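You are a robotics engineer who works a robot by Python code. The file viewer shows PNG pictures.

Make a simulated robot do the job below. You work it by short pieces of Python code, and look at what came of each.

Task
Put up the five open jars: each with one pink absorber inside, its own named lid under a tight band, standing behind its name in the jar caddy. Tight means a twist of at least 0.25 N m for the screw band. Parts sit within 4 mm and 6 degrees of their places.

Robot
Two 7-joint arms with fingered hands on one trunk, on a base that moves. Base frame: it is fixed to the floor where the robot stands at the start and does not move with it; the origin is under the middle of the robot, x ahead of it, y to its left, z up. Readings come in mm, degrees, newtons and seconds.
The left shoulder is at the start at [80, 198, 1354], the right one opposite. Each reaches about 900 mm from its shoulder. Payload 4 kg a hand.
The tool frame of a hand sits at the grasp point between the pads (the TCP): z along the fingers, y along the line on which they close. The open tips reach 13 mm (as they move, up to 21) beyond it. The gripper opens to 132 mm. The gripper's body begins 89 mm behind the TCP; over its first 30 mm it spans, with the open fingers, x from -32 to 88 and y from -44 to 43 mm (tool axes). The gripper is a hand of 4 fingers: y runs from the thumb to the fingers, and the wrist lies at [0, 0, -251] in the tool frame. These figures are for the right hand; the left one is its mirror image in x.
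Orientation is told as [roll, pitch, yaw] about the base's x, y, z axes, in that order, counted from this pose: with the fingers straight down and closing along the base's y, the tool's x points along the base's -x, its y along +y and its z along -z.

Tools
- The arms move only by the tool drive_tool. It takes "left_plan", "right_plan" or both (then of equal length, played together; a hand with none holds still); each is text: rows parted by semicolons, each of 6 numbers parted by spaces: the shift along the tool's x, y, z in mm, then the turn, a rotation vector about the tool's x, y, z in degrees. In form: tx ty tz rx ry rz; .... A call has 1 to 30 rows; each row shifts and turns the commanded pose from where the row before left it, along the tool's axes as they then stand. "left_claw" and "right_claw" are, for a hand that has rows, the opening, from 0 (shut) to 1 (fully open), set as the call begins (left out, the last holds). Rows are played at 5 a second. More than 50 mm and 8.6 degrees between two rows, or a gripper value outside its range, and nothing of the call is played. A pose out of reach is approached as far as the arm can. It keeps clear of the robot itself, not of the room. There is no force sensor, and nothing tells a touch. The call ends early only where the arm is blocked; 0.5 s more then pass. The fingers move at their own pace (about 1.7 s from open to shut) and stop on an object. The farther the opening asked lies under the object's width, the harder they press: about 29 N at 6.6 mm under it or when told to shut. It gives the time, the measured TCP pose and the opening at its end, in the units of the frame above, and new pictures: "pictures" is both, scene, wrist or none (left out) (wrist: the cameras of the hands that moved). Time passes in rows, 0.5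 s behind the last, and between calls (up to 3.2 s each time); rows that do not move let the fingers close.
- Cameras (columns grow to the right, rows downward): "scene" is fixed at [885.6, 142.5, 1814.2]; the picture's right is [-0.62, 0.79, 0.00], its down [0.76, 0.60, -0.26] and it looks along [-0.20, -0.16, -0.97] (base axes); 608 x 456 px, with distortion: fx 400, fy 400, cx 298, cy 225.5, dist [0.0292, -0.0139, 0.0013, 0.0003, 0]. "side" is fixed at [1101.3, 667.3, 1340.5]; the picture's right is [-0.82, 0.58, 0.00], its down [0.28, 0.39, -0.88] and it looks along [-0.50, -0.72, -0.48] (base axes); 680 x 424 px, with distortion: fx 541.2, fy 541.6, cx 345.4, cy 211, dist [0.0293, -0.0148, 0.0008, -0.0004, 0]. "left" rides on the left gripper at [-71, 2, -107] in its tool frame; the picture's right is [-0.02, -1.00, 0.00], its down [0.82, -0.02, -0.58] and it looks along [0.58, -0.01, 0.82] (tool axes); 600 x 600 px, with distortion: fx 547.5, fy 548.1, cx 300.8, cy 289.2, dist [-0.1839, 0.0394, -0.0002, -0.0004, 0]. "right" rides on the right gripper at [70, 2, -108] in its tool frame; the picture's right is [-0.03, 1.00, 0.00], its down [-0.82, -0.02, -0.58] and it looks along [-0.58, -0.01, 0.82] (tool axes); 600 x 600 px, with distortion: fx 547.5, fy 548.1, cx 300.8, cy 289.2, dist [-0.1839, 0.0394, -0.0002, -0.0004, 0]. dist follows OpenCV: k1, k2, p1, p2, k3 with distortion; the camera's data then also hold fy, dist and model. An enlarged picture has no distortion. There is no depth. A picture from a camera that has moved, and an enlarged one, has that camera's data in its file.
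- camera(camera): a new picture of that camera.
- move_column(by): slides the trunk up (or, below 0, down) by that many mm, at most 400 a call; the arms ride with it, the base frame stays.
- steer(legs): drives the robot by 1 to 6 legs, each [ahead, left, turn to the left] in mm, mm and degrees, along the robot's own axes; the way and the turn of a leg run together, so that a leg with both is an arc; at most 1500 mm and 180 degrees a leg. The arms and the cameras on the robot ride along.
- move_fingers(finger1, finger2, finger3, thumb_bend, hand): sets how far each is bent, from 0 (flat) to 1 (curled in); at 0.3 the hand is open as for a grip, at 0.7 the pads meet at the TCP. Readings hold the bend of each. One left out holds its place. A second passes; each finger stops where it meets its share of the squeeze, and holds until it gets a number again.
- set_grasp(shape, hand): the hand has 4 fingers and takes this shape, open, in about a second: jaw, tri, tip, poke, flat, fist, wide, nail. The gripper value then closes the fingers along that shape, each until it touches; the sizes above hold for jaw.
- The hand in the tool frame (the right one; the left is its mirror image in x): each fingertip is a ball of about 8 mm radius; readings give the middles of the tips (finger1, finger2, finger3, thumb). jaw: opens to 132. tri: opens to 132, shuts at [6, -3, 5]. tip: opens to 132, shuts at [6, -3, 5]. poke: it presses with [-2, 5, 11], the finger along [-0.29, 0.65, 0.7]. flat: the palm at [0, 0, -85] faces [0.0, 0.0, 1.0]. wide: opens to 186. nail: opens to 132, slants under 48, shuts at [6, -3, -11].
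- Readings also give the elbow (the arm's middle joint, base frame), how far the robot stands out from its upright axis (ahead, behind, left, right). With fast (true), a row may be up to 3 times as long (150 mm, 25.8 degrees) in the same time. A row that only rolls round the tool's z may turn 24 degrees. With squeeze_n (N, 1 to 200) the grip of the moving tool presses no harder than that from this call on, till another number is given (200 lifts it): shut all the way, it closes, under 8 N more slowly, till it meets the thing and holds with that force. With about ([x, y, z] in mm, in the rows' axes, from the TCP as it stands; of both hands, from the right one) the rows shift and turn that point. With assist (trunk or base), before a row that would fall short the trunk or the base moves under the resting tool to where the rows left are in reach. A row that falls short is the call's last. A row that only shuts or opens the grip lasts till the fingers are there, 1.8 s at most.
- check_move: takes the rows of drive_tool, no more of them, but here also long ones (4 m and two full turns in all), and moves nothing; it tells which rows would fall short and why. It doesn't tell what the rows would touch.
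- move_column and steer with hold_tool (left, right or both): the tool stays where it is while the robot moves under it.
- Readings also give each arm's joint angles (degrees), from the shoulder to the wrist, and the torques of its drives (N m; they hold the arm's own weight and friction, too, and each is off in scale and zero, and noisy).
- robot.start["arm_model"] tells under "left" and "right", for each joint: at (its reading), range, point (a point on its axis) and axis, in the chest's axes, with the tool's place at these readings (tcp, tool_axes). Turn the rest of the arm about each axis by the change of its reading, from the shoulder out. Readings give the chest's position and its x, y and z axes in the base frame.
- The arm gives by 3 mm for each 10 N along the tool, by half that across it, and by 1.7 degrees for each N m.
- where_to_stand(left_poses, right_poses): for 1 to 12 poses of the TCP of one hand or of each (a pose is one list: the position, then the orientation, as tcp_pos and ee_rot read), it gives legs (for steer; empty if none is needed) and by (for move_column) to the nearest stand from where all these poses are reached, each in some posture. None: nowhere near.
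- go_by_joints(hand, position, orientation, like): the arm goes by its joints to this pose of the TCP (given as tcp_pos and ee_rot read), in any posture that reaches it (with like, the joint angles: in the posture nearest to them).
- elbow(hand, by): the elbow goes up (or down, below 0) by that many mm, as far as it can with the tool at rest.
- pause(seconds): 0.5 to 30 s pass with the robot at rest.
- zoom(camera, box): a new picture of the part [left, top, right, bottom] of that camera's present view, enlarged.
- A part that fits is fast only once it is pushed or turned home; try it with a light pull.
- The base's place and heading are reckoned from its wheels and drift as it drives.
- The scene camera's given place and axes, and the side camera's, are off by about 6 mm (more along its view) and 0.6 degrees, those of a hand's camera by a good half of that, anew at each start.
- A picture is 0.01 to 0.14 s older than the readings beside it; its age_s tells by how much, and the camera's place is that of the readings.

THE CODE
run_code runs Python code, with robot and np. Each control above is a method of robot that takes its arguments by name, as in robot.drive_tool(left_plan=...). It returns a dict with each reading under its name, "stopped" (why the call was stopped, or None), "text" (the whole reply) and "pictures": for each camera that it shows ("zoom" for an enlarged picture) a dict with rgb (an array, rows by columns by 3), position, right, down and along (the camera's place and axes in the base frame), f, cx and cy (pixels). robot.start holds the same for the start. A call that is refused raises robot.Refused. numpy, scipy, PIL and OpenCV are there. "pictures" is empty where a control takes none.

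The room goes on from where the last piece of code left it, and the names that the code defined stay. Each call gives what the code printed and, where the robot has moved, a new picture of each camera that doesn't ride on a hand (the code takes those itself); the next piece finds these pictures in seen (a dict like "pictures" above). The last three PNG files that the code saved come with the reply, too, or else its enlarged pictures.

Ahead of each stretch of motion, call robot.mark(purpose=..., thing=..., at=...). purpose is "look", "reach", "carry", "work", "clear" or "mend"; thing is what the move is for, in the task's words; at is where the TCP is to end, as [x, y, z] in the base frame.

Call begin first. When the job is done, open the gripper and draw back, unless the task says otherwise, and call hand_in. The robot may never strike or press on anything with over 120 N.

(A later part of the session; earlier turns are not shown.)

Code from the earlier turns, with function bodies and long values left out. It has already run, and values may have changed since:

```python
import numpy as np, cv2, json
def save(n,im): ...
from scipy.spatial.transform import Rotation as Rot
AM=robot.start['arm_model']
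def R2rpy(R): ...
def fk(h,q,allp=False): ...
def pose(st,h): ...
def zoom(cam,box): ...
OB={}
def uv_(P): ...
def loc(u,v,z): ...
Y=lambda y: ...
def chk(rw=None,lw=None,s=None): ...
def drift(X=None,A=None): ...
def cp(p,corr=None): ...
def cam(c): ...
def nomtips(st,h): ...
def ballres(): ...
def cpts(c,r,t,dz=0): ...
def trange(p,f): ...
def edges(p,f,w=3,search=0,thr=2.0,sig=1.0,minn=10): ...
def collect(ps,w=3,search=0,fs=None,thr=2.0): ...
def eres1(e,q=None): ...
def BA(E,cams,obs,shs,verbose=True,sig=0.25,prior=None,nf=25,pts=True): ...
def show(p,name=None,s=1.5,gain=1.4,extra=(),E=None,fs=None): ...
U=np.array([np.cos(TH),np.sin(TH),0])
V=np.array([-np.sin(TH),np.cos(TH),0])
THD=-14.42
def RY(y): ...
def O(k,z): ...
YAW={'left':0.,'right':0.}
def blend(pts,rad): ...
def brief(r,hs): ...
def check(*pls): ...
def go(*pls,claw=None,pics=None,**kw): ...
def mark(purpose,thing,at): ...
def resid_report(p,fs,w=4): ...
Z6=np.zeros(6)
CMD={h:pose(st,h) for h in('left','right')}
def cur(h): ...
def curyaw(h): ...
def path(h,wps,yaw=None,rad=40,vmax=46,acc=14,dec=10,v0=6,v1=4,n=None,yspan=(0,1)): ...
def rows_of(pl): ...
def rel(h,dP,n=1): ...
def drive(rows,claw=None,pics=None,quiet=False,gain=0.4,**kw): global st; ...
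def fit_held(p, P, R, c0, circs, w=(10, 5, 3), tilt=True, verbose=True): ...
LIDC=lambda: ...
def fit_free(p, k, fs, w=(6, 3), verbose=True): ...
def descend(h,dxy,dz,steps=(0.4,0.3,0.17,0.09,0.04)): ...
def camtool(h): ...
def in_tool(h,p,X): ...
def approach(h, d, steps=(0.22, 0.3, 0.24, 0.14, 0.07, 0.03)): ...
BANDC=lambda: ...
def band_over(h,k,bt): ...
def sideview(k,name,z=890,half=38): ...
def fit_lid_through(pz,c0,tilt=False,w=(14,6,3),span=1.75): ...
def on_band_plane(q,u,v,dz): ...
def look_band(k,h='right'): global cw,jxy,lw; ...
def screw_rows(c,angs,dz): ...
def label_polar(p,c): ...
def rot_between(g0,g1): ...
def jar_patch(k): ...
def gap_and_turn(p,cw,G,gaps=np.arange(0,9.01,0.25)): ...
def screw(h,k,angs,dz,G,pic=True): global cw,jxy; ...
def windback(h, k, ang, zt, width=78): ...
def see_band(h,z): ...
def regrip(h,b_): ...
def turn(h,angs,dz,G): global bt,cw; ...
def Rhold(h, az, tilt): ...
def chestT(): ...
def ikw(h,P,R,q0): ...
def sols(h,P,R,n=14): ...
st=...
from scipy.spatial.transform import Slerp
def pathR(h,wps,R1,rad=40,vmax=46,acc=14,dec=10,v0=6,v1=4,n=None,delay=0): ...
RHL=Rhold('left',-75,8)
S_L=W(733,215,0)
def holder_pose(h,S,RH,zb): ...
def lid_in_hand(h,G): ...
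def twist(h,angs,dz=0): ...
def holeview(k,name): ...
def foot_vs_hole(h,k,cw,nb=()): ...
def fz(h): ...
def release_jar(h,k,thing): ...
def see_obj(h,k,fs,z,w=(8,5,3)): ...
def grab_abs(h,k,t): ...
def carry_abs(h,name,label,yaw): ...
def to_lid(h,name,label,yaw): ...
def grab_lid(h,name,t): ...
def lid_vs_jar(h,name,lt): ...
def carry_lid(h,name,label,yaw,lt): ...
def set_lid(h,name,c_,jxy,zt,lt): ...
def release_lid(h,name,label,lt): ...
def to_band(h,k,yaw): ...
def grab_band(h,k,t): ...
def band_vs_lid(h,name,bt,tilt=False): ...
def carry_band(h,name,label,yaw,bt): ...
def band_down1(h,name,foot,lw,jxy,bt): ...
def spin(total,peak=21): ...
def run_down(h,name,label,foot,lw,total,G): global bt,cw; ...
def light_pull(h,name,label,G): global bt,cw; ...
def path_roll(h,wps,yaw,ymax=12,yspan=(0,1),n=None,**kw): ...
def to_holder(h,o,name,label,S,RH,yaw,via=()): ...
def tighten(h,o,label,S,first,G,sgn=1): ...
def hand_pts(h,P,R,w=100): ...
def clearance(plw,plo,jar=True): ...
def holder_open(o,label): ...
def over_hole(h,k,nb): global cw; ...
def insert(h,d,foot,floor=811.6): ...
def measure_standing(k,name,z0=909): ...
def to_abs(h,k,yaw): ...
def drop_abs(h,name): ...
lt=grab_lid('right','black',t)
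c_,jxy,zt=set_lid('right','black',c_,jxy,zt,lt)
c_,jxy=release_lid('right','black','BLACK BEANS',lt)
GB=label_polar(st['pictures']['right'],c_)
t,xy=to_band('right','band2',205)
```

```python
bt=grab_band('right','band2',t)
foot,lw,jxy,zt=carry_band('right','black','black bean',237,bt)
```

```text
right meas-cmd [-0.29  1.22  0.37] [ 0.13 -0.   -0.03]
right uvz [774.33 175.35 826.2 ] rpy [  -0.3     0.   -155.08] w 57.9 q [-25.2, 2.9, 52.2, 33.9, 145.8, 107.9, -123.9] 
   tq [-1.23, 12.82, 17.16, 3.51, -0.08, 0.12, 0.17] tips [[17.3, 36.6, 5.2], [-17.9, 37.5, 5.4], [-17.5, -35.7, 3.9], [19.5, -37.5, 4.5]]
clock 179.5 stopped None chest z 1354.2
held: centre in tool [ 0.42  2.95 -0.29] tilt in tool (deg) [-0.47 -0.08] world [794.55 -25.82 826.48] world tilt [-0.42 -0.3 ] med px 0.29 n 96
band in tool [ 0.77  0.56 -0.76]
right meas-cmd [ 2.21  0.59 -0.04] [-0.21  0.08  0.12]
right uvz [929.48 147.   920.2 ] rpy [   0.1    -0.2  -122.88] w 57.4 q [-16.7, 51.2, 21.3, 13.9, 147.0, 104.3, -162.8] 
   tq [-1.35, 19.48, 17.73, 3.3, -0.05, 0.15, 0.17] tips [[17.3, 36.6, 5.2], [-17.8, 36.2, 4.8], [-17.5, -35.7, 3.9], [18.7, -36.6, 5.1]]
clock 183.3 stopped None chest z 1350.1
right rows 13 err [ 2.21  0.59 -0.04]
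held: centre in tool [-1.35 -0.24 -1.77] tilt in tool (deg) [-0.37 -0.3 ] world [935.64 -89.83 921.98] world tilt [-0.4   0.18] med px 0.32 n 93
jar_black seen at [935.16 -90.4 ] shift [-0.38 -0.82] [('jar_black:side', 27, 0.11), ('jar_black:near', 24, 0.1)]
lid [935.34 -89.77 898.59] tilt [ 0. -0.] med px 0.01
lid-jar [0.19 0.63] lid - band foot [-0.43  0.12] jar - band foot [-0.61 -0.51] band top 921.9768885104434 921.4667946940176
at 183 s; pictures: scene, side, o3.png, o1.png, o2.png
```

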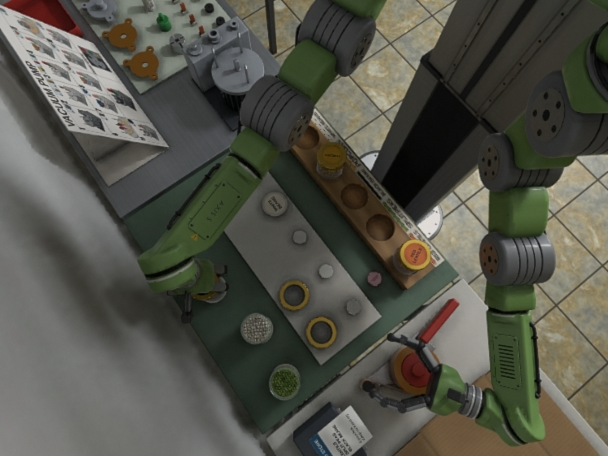

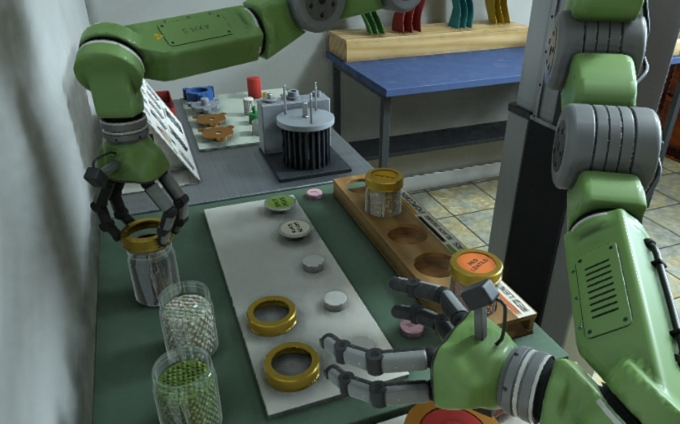

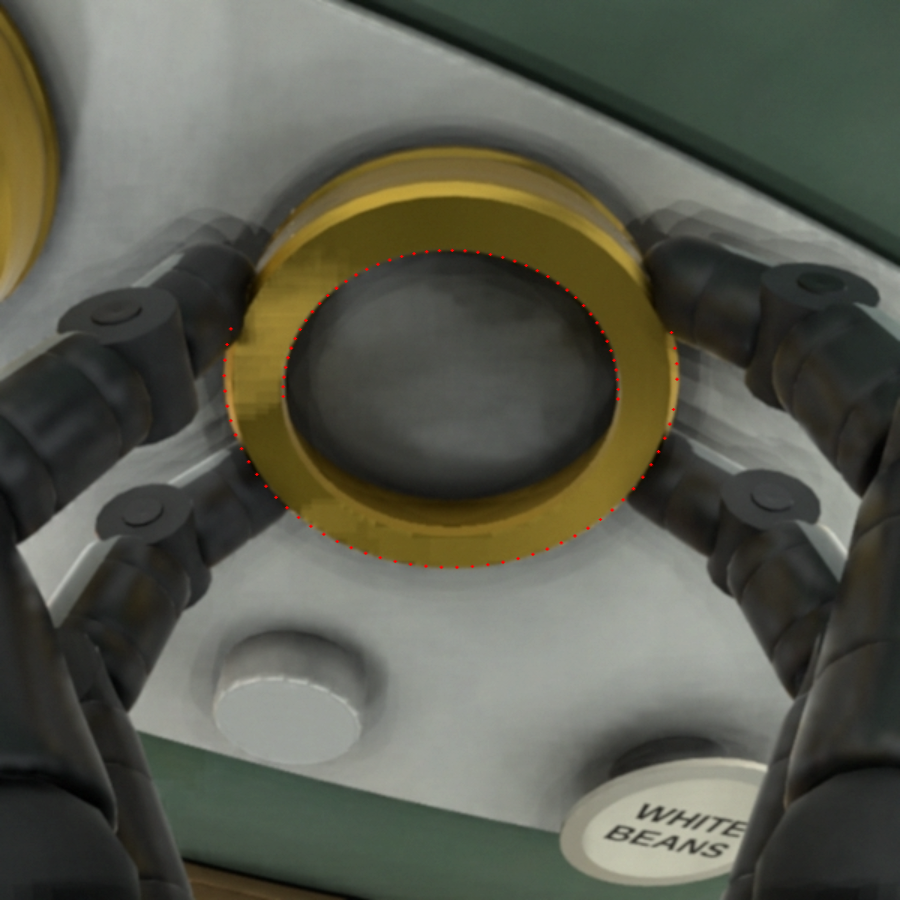

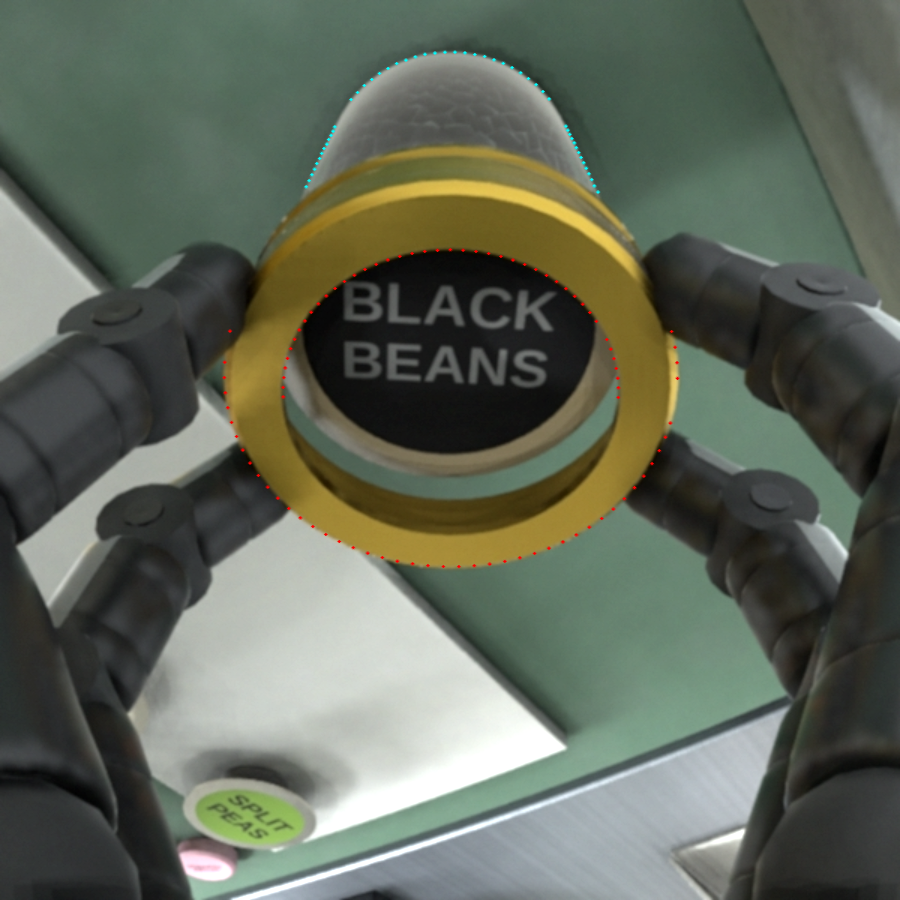

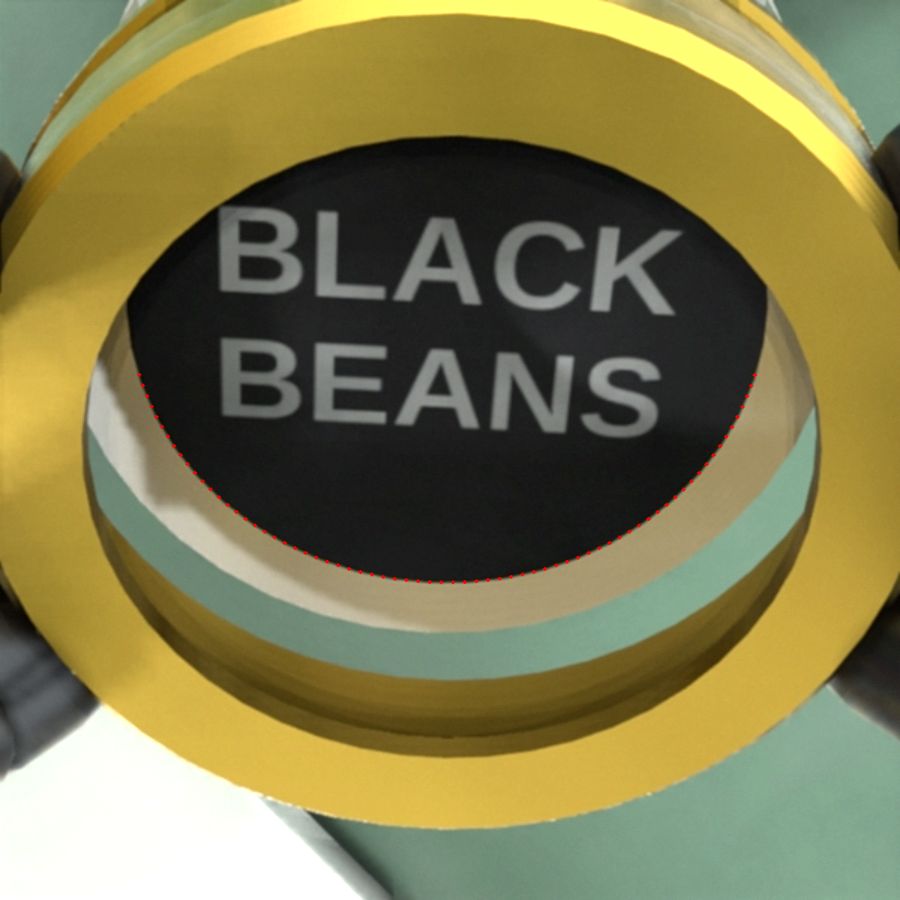

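```python
z0=fz('right')
foot,lw,jxy,zt=band_down1('right','black',foot,lw,jxy,bt)
assert fz('right')-z0<2.0 and foot[2]<lw[2]-3.3 and np.linalg.norm(jxy-foot[:2])<1.2, 'look first'
run_down('right','black','black bean',foot,lw,330,GB); sideview('jar_black','o2');
```

```text
right meas-cmd [ 0.39 -0.38  0.36] [-0.19  0.12  0.07]
right uvz [928.32 145.87 910.7 ] rpy [   0.1    -0.3  -122.88] w 57.4 q [-16.8, 51.7, 19.0, 14.3, 147.8, 102.5, -161.9] 
   tq [-1.73, 19.1, 17.24, 3.66, -0.09, 0.23, 0.14] tips [[17.3, 36.6, 5.2], [-17.8, 36.2, 4.8], [-17.5, -35.7, 3.9], [20.6, -36.8, 4.8]]
clock 184.8 stopped None chest z 1350.1
give 0.4 dtq [-0.38 -0.38 -0.49  0.36 -0.04  0.08 -0.03]
held: centre in tool [ 1.5  -1.    0.65] tilt in tool (deg) [0.1  0.09] world [935.82 -88.16 910.04] world tilt [0.28 0.28] med px 0.23 n 92
jar_black seen at [936.49 -88.77] shift [0.95 0.82] [('jar_black:side', 27, 0.19), ('jar_black:near', 24, 0.09)]
lid [935.85 -88.26 898.  ] tilt [0.12 0.  ] med px 0.05
lid-jar [-0.63  0.51] lid - band foot [ 0.12 -0.01] jar - band foot [ 0.76 -0.52] band top 910.0403649257523 910.7485329016721
right meas-cmd [0.61 0.08 2.47] [-0.2   0.06 -0.13]
right uvz [928.71 145.97 900.4 ] rpy [  0.    -0.3  -93.08] w 57.7 q [-16.7, 58.4, -4.6, 35.2, 145.1, 108.2, 165.5] 
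   tq [-2.24, 15.6, 12.73, 1.74, 0.19, 0.43, 0.26] tips [[17.3, 36.6, 5.2], [-18.2, 35.7, 3.4], [-17.5, -35.7, 3.9], [18.6, -36.8, 4.2]]
clock 189.5 stopped None chest z 1352.5
held: centre in tool [ 0.33 -0.86 -1.9 ] tilt in tool (deg) [-0.69 -0.12] world [935.08 -89.32 902.29] world tilt [-0.24 -0.34] med px 0.18 n 95
band in tool [ 0.9   0.61 -1.48]
band top over lid 4.50 mm, lid turned -10.5 deg (corr 0.75)
at 190 s; pictures: scene, side, o1.png, o2.png
```

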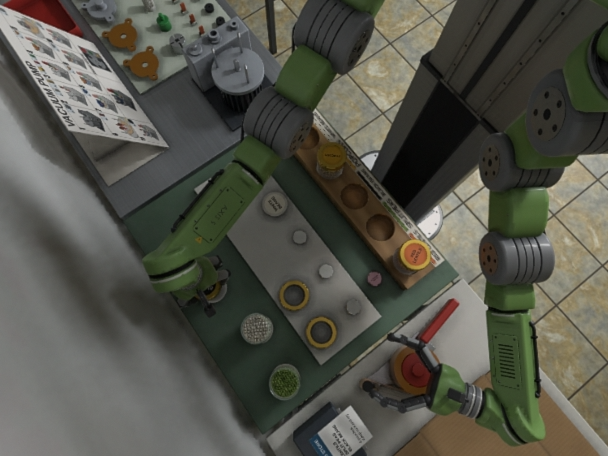

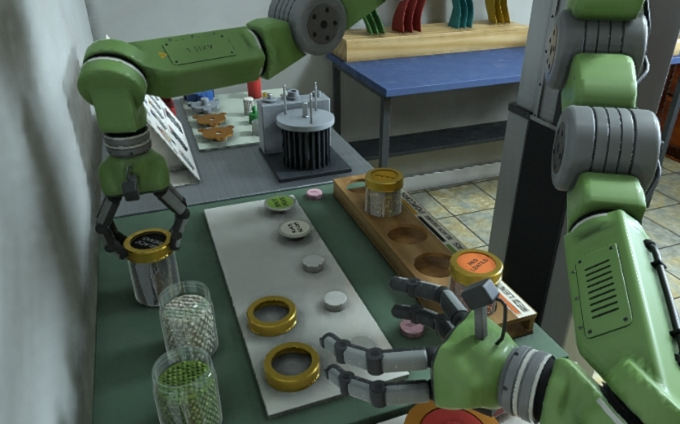

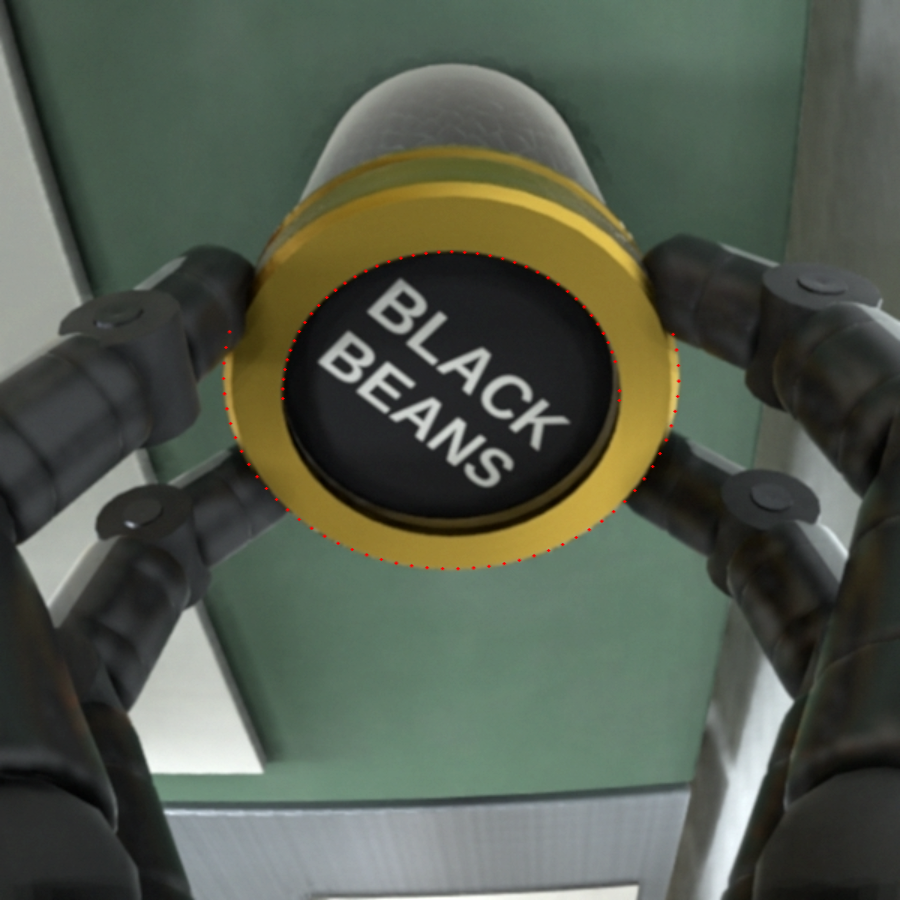

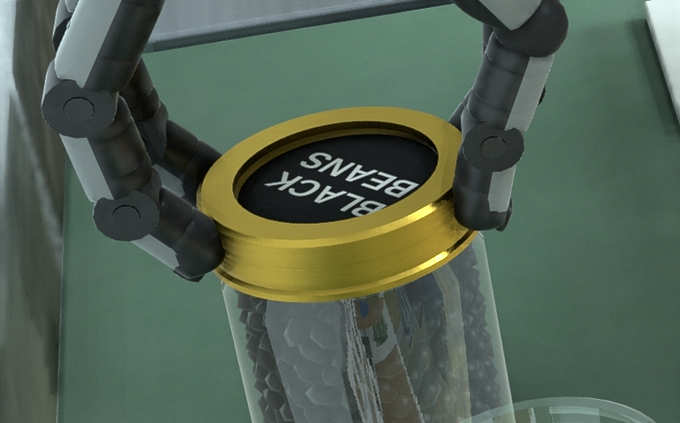

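```python
import inspect
r=light_pull('right','black','black bean',GB); print(r, bt)
```

```text
right meas-cmd [-0.69  0.28 -1.5 ] [-0.3   0.09  0.07]
right uvz [927.4  145.84 907.9 ] rpy [  0.    -0.4  -92.88] w 57.4 q [-16.8, 56.8, -3.0, 37.4, 143.5, 111.3, 163.8] 
   tq [-1.52, 21.87, 19.09, 4.19, -0.03, 0.05, 0.2] tips [[17.3, 36.6, 5.2], [-18.2, 36.2, 5.0], [-17.5, -35.7, 3.9], [18.6, -36.8, 4.2]]
clock 190.6 stopped None chest z 1352.4
held: centre in tool [ 0.62 -0.87 -0.08] tilt in tool (deg) [-0.67 -0.21] world [933.85 -88.84 907.98] world tilt [-0.28 -0.19] med px 0.17 n 94
band top over lid 4.50 mm, lid turned -10.0 deg (corr 0.75)
((np.float64(-10.0), 0.75), np.float64(4.5)) [ 0.98  0.53 -1.19]
at 191 s; pictures: scene, side, o1.png
```

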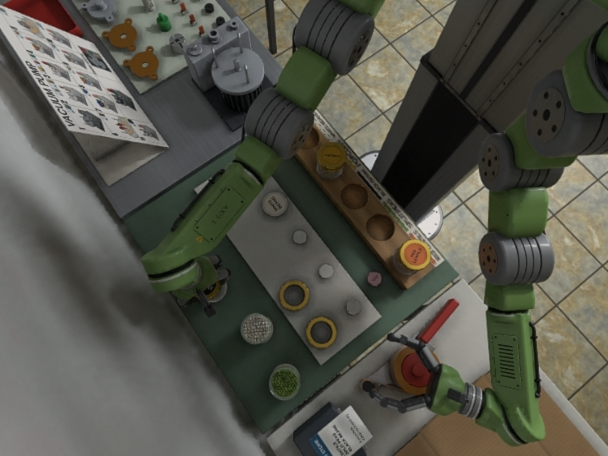

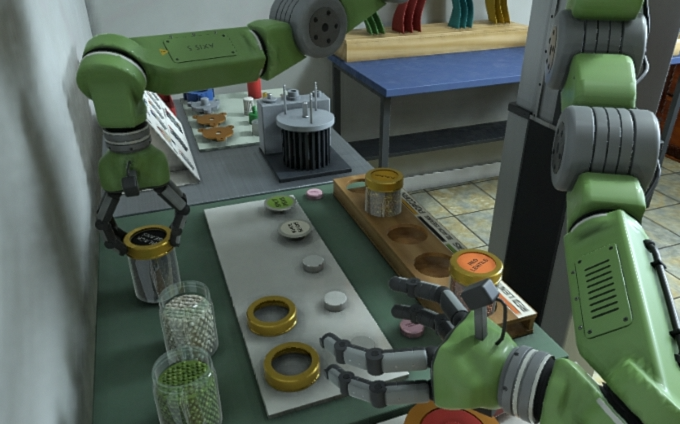

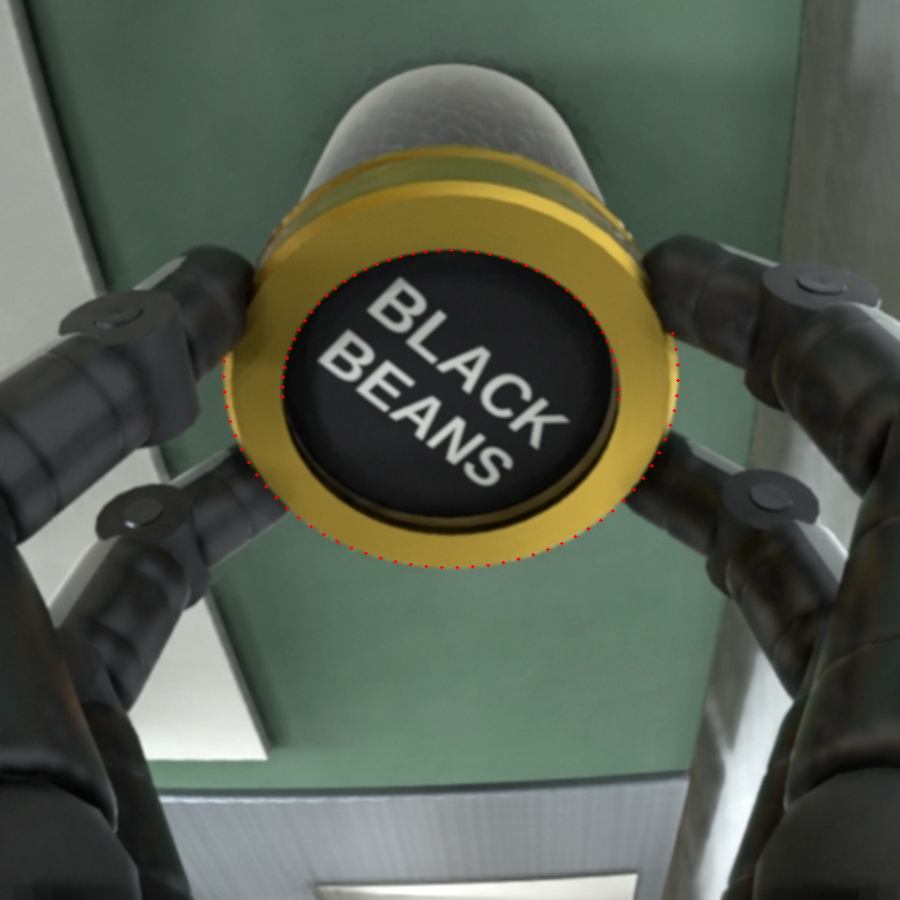

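```python
h,o='right','left'; S=S_L; RH=RHL; yaw=65
axh=RH[:,2]*[1,1,0]; axh/=np.linalg.norm(axh); P=CMD[h][0]
zt=900+98.5+1.2+bt[2]
pr=path(h,[P+[0,0,88]-25*U]+[S+130*axh+[0,0,zt],S+[0,0,zt]-RY(yaw)@np.r_[bt[:2],0]],yaw,rad=70,vmax=36,acc=8,dec=6,v0=5,v1=3)
HP=holder_pose(o,S,RH,900); kw=dict(rad=70,vmax=30,acc=6,dec=3,v0=4,v1=2)
pl=pathR(o,[HP-120*axh+[0,0,8],HP],RH,**kw); pl=pathR(o,[HP-120*axh+[0,0,8],HP],RH,delay=max(0,len(pr['wps'])+1-len(pl['wps'])),**kw)
print(check(pl,pr)); print(clearance(pr,pl))
for (Pw,Rw) in pr['wps']: print(np.r_[uv_(Pw),Pw[2]].round(0),end=' ')
print(); 
for (Pw,Rw) in pl['wps']: print(np.r_[uv_(Pw),Pw[2]].round(0),end=' ')
print(uv_(S_L))
q=np.array(st['right_joint angles'])
for (Pw,Rw) in pr['wps']:
    q,err,pts=ikw('right',Pw,Rw,q)
print(q,err)
```

```text
every row is in reach
[332, 330, 326, 323, 322, 319, 313, 305, 294, 266, 234, 196, 153, 114, 81, 56, 38, 24, 15, 11, 10, 10]
[926. 146. 913.] [924. 146. 920.] [921. 146. 931.] [917. 145. 944.] [909. 144. 959.] [897. 141. 975.] [880. 135. 988.] [860. 128. 995.] [839. 119. 997.] [818. 112. 998.] [796. 109. 998.] [775. 115. 998.] [760. 131. 998.] [752. 148. 999.] [747. 164. 999.] [744. 179. 999.] [740. 190. 999.] [738. 200. 999.] [736. 208. 999.] [735. 213. 999.] [734. 216. 999.] 
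[720. 520. 965.] [720. 520. 965.] [720. 520. 965.] [720. 520. 965.] [720. 520. 965.] [719. 513. 964.] [718. 501. 963.] [716. 483. 961.] [714. 460. 958.] [711. 432. 954.] [708. 403. 950.] [706. 374. 947.] [707. 346. 944.] [709. 320. 941.] [712. 298. 939.] [716. 278. 938.] [721. 261. 936.] [724. 247. 935.] [727. 236. 935.] [730. 227. 934.] [731. 221. 934.] [732. 218. 933.] [733. 215.]
[-32.4   -4.37  77.8   38.23 121.92 145.38  -0.36] 1.0297635228902489e-05
at 191 s; pictures: scene, side
```

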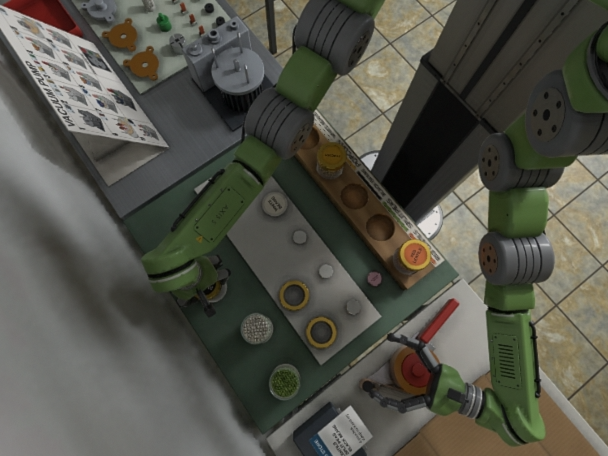

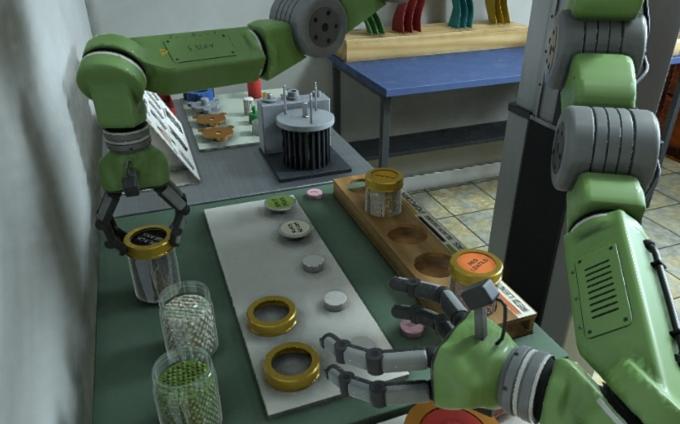

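```python
j=to_holder('right','left','black','black bean',S_L,RHL,76)
```

```text
23 24
left meas-cmd [ 1.09 -1.46  0.38] [-0.1   0.05  0.42]
right meas-cmd [ 1.92 -0.69  1.29] [ 0.18  0.13 -0.18]
left uvz [733.64 216.72 933.8 ] rpy [ -0.4  -82.1  -74.18] w 100.8 q [15.9, -24.5, 53.5, 47.8, 116.6, -107.9, 21.3] 
   tq [0.54, 6.49, 10.74, 5.17, 1.04, 0.27, -0.03] tips [[-18.0, 58.0, 6.3], [18.4, 57.7, 6.1], [18.1, -58.1, 4.8], [-18.5, -57.8, 4.9]]
right uvz [735.78 215.62 999.8 ] rpy [ 0.2  -0.1  75.82] w 57.3 q [-32.2, -2.2, 70.2, 46.2, 117.1, 151.5, -16.3] 
   tq [-1.37, 13.6, 19.87, 4.15, -0.09, 0.11, 0.21] tips [[18.2, 35.2, 4.4], [-18.0, 36.4, 4.7], [-17.5, -35.7, 3.9], [18.6, -36.8, 4.2]]
clock 196.7 stopped None chest z 1356.4
left rows 24 err [ 1.08 -1.46  0.38]
right rows 23 err [ 1.92 -0.7   1.29]
jar axis in holder tool [-1.96  0.68  1.76]
at 197 s; pictures: scene, side, o1.png
```

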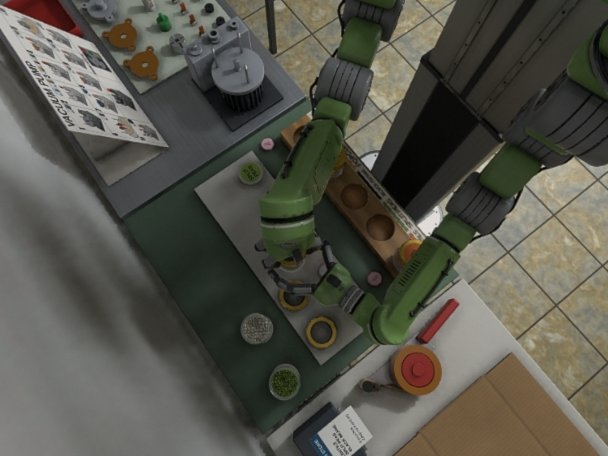

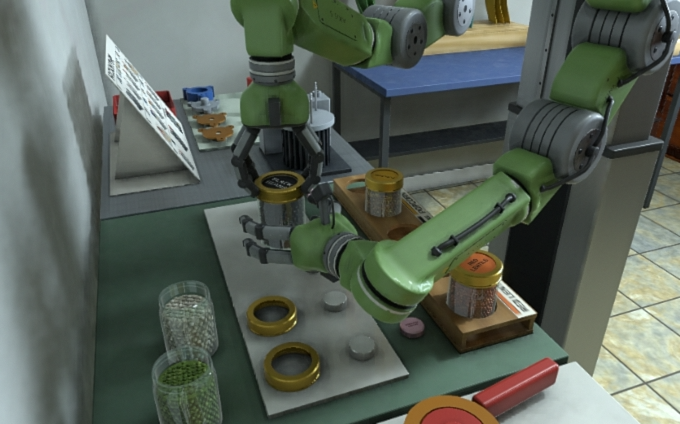

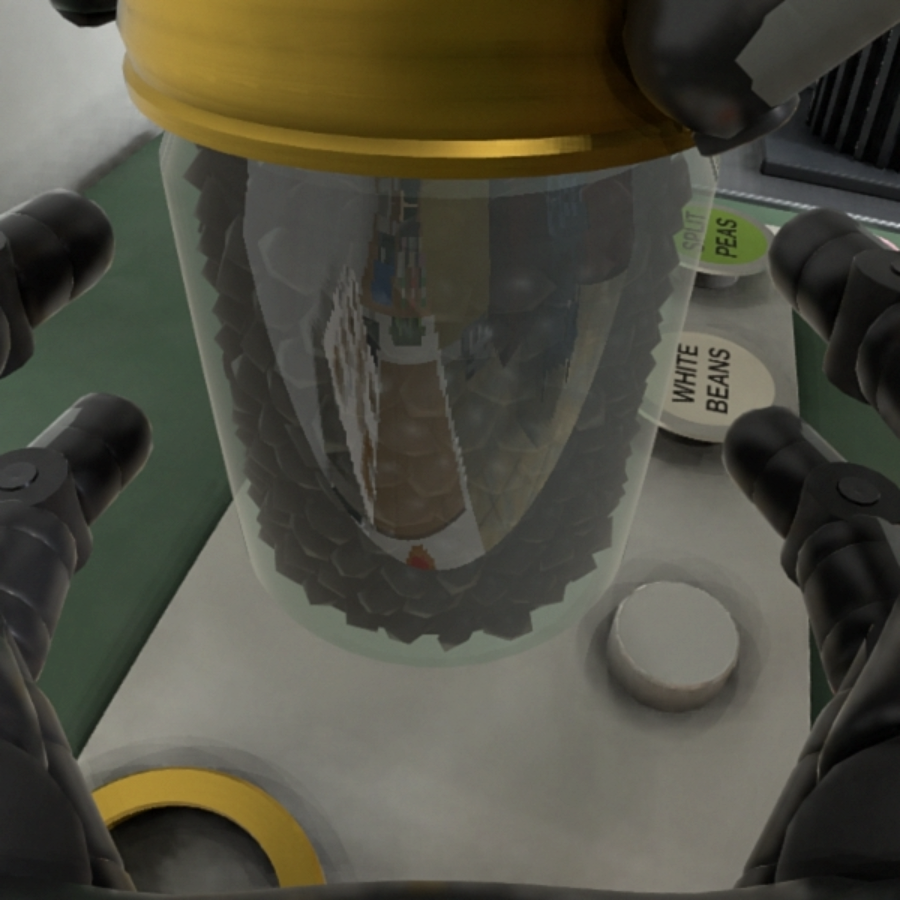

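```python
p=tighten('right','left','black bean',S_L,138,GB); save('o1',np.clip(cv2.resize(p['rgb'],None,fx=1.5,fy=1.5)*1.4,0,255).astype(np.uint8))
```

```text
holder width 61.0
tq right [-0.05, 12.05, 17.83, 3.36, -0.48, 0.1, 0.36] left [2.23, 7.62, 12.0, 6.06, 1.1, 0.94, 0.1] q7 121.2
turned 138 twist 0.15
tq right [1.0, 13.0, 20.03, 3.54, -0.5, 0.48, 0.98] left [2.18, 7.88, 10.58, 5.48, 1.15, 1.23, 0.16] q7 129.8
turned 146.66666666666666 twist 0.77
lid in world 155.0 (corr 0.85) hand yaw -69.5 (cmd -70.7) -> hand minus lid -224.5; band in tool [ 0.58  0.7  -0.6 ] tilt [-0.84 -0.62]
at 203 s; pictures: scene, side, o1.png
```

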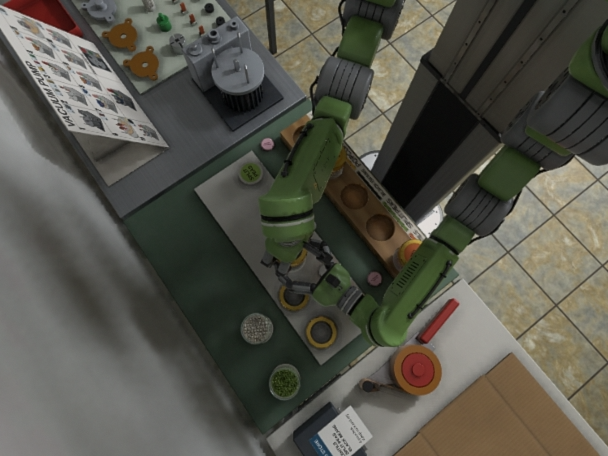

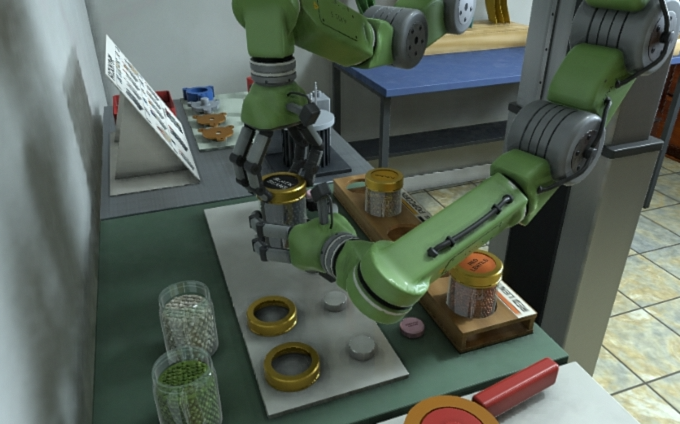

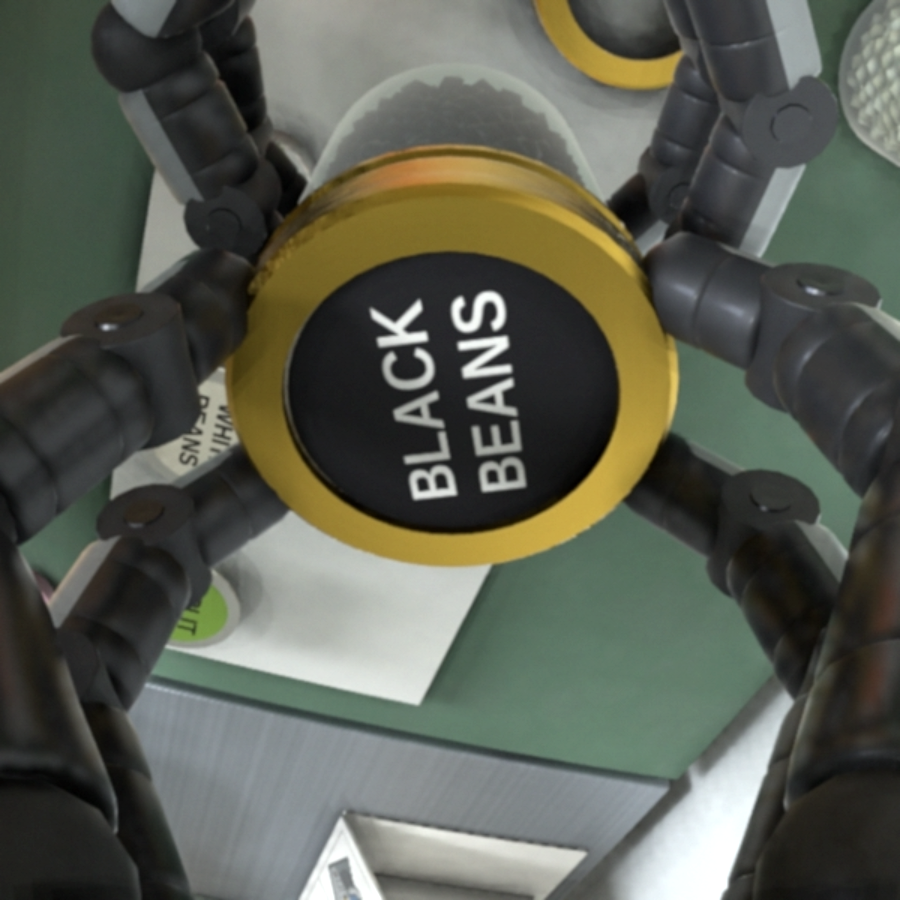

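```python
print(AM['left']['range'],AM['right']['range']); print(st['left_elbow'],uv_(st['left_elbow']))
def pathS(h,wps,R1,rspan=(0,1),yaw=None,rad=40,vmax=46,acc=14,dec=10,v0=6,v1=4,n=None,delay=0):
    P0,R0_=CMD[h]
    C=blend([P0]+list(wps),rad); s=np.r_[0,np.cumsum(np.linalg.norm(np.diff(C,axis=0),axis=1))]; L=s[-1]
    g=np.linspace(0,L,400); v=np.minimum(np.minimum(np.sqrt(v0**2+2*acc*g),np.sqrt(v1**2+2*dec*(L-g))),vmax)
    tt=np.r_[0,np.cumsum(np.diff(g)/(0.5*(v[1:]+v[:-1])))]
    ang=np.degrees(Rot.from_matrix(R0_.T@R1).magnitude())
    N=max(int(np.ceil(tt[-1])),1,int(np.ceil(ang/7.6/(rspan[1]-rspan[0]))),n or 0)
    f=np.arange(1,N+1)/N; sN=np.interp(f*tt[-1],tt,g); PP=np.stack([np.interp(sN,s,C[:,i]) for i in range(3)],1)
    fy=np.clip((f-rspan[0])/(rspan[1]-rspan[0]),0,1); fy=0.85*fy+0.15*(3*fy**2-2*fy**3)
    RR=Slerp([0,1],Rot.from_matrix([R0_,R1]))(np.clip(fy,0,1)).as_matrix()
    return dict(h=h,wps=[(P0,R0_)]*delay+[(PP[i],RR[i]) for i in range(N)],yaw=YAW[h] if yaw is None else yaw)
def delayed(pl,n): return {**pl,'wps':[CMD[pl['h']]]*n+pl['wps']}
STAND={'hole1':908,'hole4':908,'jar_white':896,'jar_peas':896}
def room(X,r,skip=()):
    out={}
    for k,zt_ in STAND.items():
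        if k in skip: continue
        dr=np.linalg.norm(X[:,:2]-OB[k],axis=1)-36.5; out[k]=(np.hypot(np.maximum(dr,0),np.maximum(X[:,2]-zt_,0))-r).min()
    u=X[:,:2]@U[:2]; v=X[:,:2]@V[:2]; out['wall']=(1037-u-r).min()
    for k,(u0,u1,v0_,v1_,z1) in dict(pump=(490,620,-380,-190,1000),sign=(800,1037,-600,-230,1035),caddy=(450,548,-92,442,838)).items():
        d=np.sqrt(np.maximum(np.maximum(u0-u,u-u1),0)**2+np.maximum(np.maximum(v0_-v,v-v1_),0)**2+np.maximum(X[:,2]-z1,0)**2); out[k]=(d-r).min()
    return out
def arm_pts(h,q,w):
    c,A=chestT(); T,Rt,pts=fk(h,q,True); pts=pts@A.T+c; X,r=hand_pts(h,A@T+c,A@Rt,w)
    el,wr=pts[3],pts[5]; ex=[el+(wr-el)*f for f in np.linspace(0,1,6)]+[pts[1]+(el-pts[1])*f for f in (0.33,0.66)]
    return np.r_[X,ex],np.r_[r,[65,55,52,50,50,58,60,60]]
def audit(pl,w=100,skip=(),q=None,verbose=True):
    h=pl['h']; q=np.array(st[h+'_joint angles']) if q is None else q; worst={}; qs=[]
    for i,(P,R) in enumerate(pl['wps']):
        q,err,_=ikw(h,P,R,q); qs.append(q)
        for k,d in room(*arm_pts(h,q,w),skip).items():
            if k not in worst or d<worst[k][0]: worst[k]=(round(d),i)
    if verbose: print(h,'n',len(qs),'end q',q.round(0),'err',round(err,2),{k:v for k,v in worst.items() if v[0]<80})
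    return qs
HP=CMD['left'][0]; axh=RHL[:,2]*[1,1,0]; axh/=np.linalg.norm(axh)
pl=pathS('left',[HP-125*axh+[0,0,20],O('abs4',965)+25*U,O('abs4',856)],RY(0),rspan=(0.22,0.85),yaw=0,rad=[60,60],vmax=34,acc=8,dec=6,v0=5,v1=4)
audit(pl)
P=CMD['right'][0]; Hh=O('hole2',0)-RY(0)@np.r_[bt[:2],0]
pr=delayed(path('right',[Hh+60*U+[0,0,985],Hh+[0,0,965],Hh+[0,0,942.5]],yaw=0,rad=[60,18],vmax=34,acc=7,dec=5,v0=4,v1=2,yspan=(0.05,0.8)),5)
audit(pr,60); print(clearance(pr,pl)); print(check(pl,pr))
```

```text
[[-107.0, 107.0], [-66.0, 124.0], [-26.0, 95.0], [2.0, 147.0], [-164.0, 164.0], [-164.0, 164.0], [-172.0, 172.0]] [[-107.0, 107.0], [-66.0, 124.0], [-26.0, 95.0], [2.0, 147.0], [-164.0, 164.0], [-164.0, 164.0], [-172.0, 172.0]]
[471.5, 269.2, 1073.3] [389.61 378.14]
left n 23 end q [   1.  -59.   72.   81.   39. -116.  127.] err 0.0 {'hole4': (30, 22), 'jar_white': (68, 0), 'caddy': (13, 22)}
right n 18 end q [-54. -60.  83.  86. 128. 138.  92.] err 0.0 {'hole1': (32, 17)}
[11, 11, 13, 17, 24, 24, 26, 31, 35, 41, 58, 76, 86, 92, 96, 96, 95, 93, 94, 95, 96, 97, 98]
every row is in reach
at 203 s; pictures: scene, side
```

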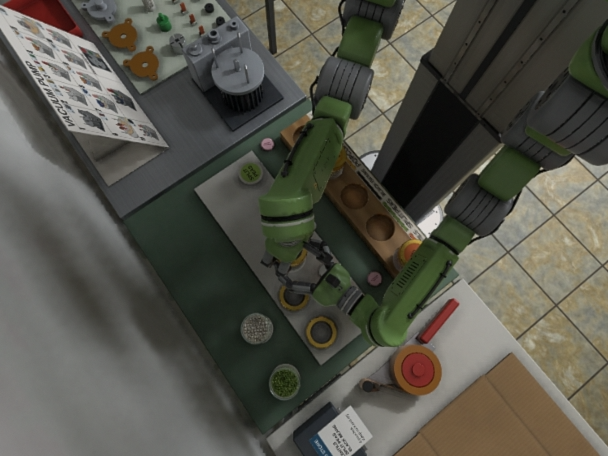

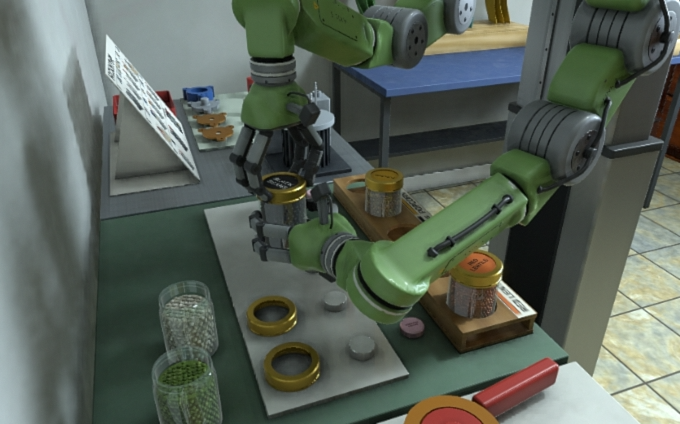

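```python
t_={**pl,'wps':pl['wps']+[(O('abs4',835),RY(0)),(O('abs4',813),RY(0))]}
c=check(t_,pr); print(c); assert 'short' not in c
holder_open('left','black bean')
HP=CMD['left'][0]
pl=pathS('left',[HP-125*axh+[0,0,20],O('abs4',965)+25*U,O('abs4',856)],RY(0),rspan=(0.22,0.85),yaw=0,rad=[60,60],vmax=34,acc=8,dec=6,v0=5,v1=4)
pr=delayed(path('right',[Hh+60*U+[0,0,985],Hh+[0,0,965],Hh+[0,0,942.5]],yaw=0,rad=[60,18],vmax=34,acc=7,dec=5,v0=4,v1=2,yspan=(0.05,0.8)),5)
mark('carry','black bean jar to its place in the jar caddy',O('hole2',908))
go(pl,pr,pics='wrist')
PL0=st['pictures']['left']; STL0=st
d,footz=over_hole('right','hole2',('hole3',))
show(PL0,'o2')
```

```text
every row is in reach
STOPPED stopped in row 11 (right hand): the arm was blocked; the commanded pose is now the measured one
clock: 209.0
left_tcp_pos: [752.7, 143.6, 952.1]
left_ee_rot: [-21.3, -60.5, -52.6]
left_grip_width: 100.3
left_shape: jaw
left_bend: [0.4, 0.4, 0.4, 0.4]
left_fingertips: [[-17.4, 57.4, 5.9], [18.3, 58.0, 4.4], [17.7, -57.3, 6.1], [-17.8, -58.4, 4.5]]
left_joint angles: [33.2, -43.8, 67.6, 67.7, 102.4, -118.0, 50.1]
left_joint torques: [3.35, 2.81, 12.24, 5.94, 0.92, 0.5, -0.1]
left_elbow: [413.5, 260.6, 1096.0]
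right_tcp_pos: [691.1, 26.1, 991.2]
right_ee_rot: [0.3, -0.1, -61.3]
right_grip_width: 57.2
right_shape: jaw
right_bend: [0.53, 0.53, 0.53, 0.52]
right_fingertips: [[18.1, 35.9, 4.3], [-18.0, 36.4, 4.7], [-17.5, -35.7, 3.9], [17.7, -36.9, 4.6]]
right_joint angles: [-35.7, -24.5, 84.7, 54.3, 117.0, 151.4, 109.9]
right_joint torques: [-0.93, 10.57, 19.15, 3.77, -0.01, 0.07, 0.27]
right_elbow: [417.8, -82.0, 1150.9]
left joints allow a turn about the tool's z of: [240.0, 0.0]
right joints allow a turn about the tool's z of: [70.0, -290.0]
trunk travel left (down, up): [-765.0, 75.0]
robot x, y, heading: [300.7, 93.7, -14.2]
stands out: [496.0, 275.0, 407.0, 318.0]
chest position: [301.4, 93.9, 1355.5]
chest axes: [[0.9698, -0.2439, -0.001], [0.2439, 0.9698, -0.0004], [0.0011, 0.0002, 1.0]]
stopped in row 11 (right hand): the arm was blocked; the commanded pose is now the measured one
left rows 23 err [ 92.89 -70.09  96.1 ]
right rows 18 err [165.65 -18.4   48.7 ]
Traceback (most recent call last):
  File "code106", line 9, in <module>
    go(pl,pr,pics='wrist')
    ~~^^^^^^^^^^^^^^^^^^^^
  File "code28", line 63, in go
    if r['stopped']: raise RuntimeError('stopped')
                     ^^^^^^^^^^^^^^^^^^^^^^^^^^^^^
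RuntimeError: stopped
at 209 s; pictures: scene, side
```

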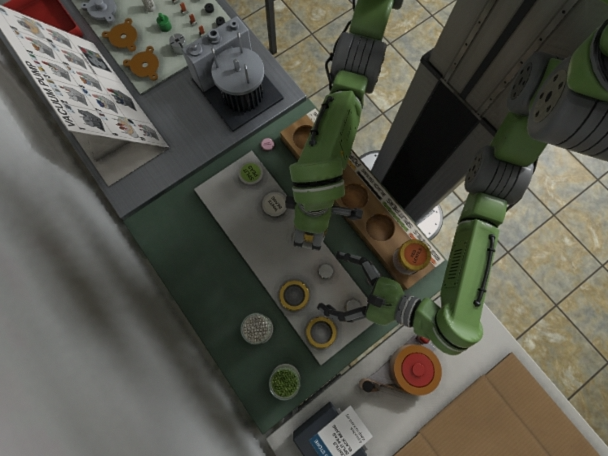

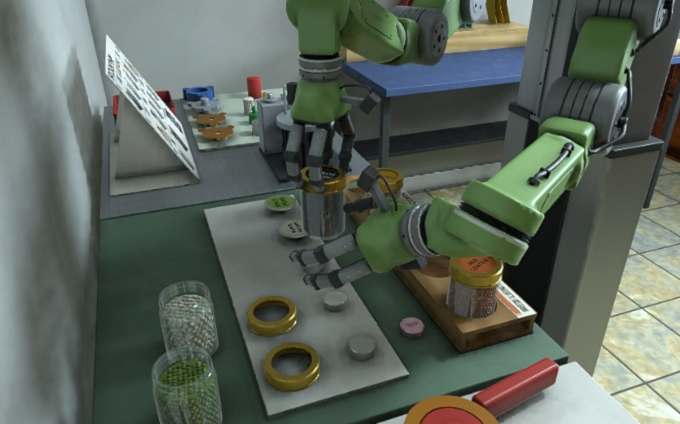

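```python
for i in range(4,14): print(i+1,np.r_[uv_(pr['wps'][i][0]),pr['wps'][i][0][2]].round(0),round(R2rpy(pr['wps'][i][1])[2]-THD),np.r_[uv_(pl['wps'][i][0]),pl['wps'][i][0][2]].round(0))
brief(st,['left','right'])
p=cam('right'); P,R=pose(st,'right'); ct,nt,c_,im=fit_held(p,P,R,P+R@bt,BANDC(),w=(10,6,3)); save('o1',im); print(in_tool('right',p,c_),bt)
pz=zoom('scene',[250,0,608,300]); save('o2',np.clip(pz['rgb']*1.5,0,255).astype(np.uint8))
pz=zoom('side',[260,0,680,320]); save('o3',np.clip(pz['rgb']*1.4,0,255).astype(np.uint8))
for h in ('left','right'):
    q,err,pts=ikw(h,*pose(st,h),st[h+'_joint angles']); print(h,pts.round(0).tolist())
print(AM['right']['axis'],AM['right']['at'])
```

```text
5 [734. 214. 997.] -71 [721. 260. 941.]
6 [727. 212. 997.] -69 [717. 276. 943.]
7 [713. 209. 996.] -62 [712. 293. 946.]
8 [694. 205. 995.] -55 [704. 310. 949.]
9 [667. 199. 993.] -47 [694. 326. 952.]
10 [636. 192. 991.] -39 [681. 339. 955.]
11 [604. 185. 988.] -32 [665. 350. 958.]
12 [573. 179. 985.] -24 [648. 357. 960.]
13 [546. 175. 980.] -16 [631. 363. 956.]
14 [524. 174. 974.] -9 [616. 368. 946.]
left uvz [693.23 326.52 952.1 ] rpy [-21.3  -60.5  -38.18] w 100.3 q [33.2, -43.8, 67.6, 67.7, 102.4, -118.0, 50.1] 
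   tq [3.35, 2.81, 12.24, 5.94, 0.92, 0.5, -0.1] tips [[-17.4, 57.4, 5.9], [18.3, 58.0, 4.4], [17.7, -57.3, 6.1], [-17.8, -58.4, 4.5]]
right uvz [662.83 197.38 991.2 ] rpy [  0.3   -0.1  -46.88] w 57.2 q [-35.7, -24.5, 84.7, 54.3, 117.0, 151.4, 109.9] 
   tq [-0.93, 10.57, 19.15, 3.77, -0.01, 0.07, 0.27] tips [[18.1, 35.9, 4.3], [-18.0, 36.4, 4.7], [-17.5, -35.7, 3.9], [17.7, -36.9, 4.6]]
clock 209.0 stopped stopped in row 11 (right hand): the arm was blocked; the commanded pose is now the measured one chest z 1355.5
held: centre in tool [ 0.08 -0.26 -0.81] tilt in tool (deg) [ 0.06 -0.33] world [690.83  26.04 992.01] world tilt [-0.63 -0.16] med px 0.3 n 92
[ 0.58  0.64 -0.39] [ 0.98  0.53 -1.19]
left [[347.0, 364.0, 1456.0], [347.0, 364.0, 1356.0], [250.0, 300.0, 1234.0], [334.0, 356.0, 1095.0], [416.0, 410.0, 1062.0], [589.0, 524.0, 1067.0], [618.0, 469.0, 1035.0]]
right [[349.0, -31.0, 1456.0], [349.0, -31.0, 1356.0], [293.0, -72.0, 1203.0], [425.0, 24.0, 1150.0], [509.0, 85.0, 1157.0], [662.0, 197.0, 1243.0], [662.0, 197.0, 1173.0]]
[[0.0005, 0.0001, -1.0], [0.4613, -0.8872, 0.0002], [0.4613, -0.8872, 0.0002], [0.4613, -0.8872, 0.0002], [0.7827, 0.4071, 0.4708], [0.6306, 0.594, -0.4995], [0.0007, 0.0003, -1.0]] [-27.47, -62.53, 94.14, 86.44, 105.83, 163.87, 43.3]
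at 209 s; pictures: o1.png, o2.png, o3.png
```

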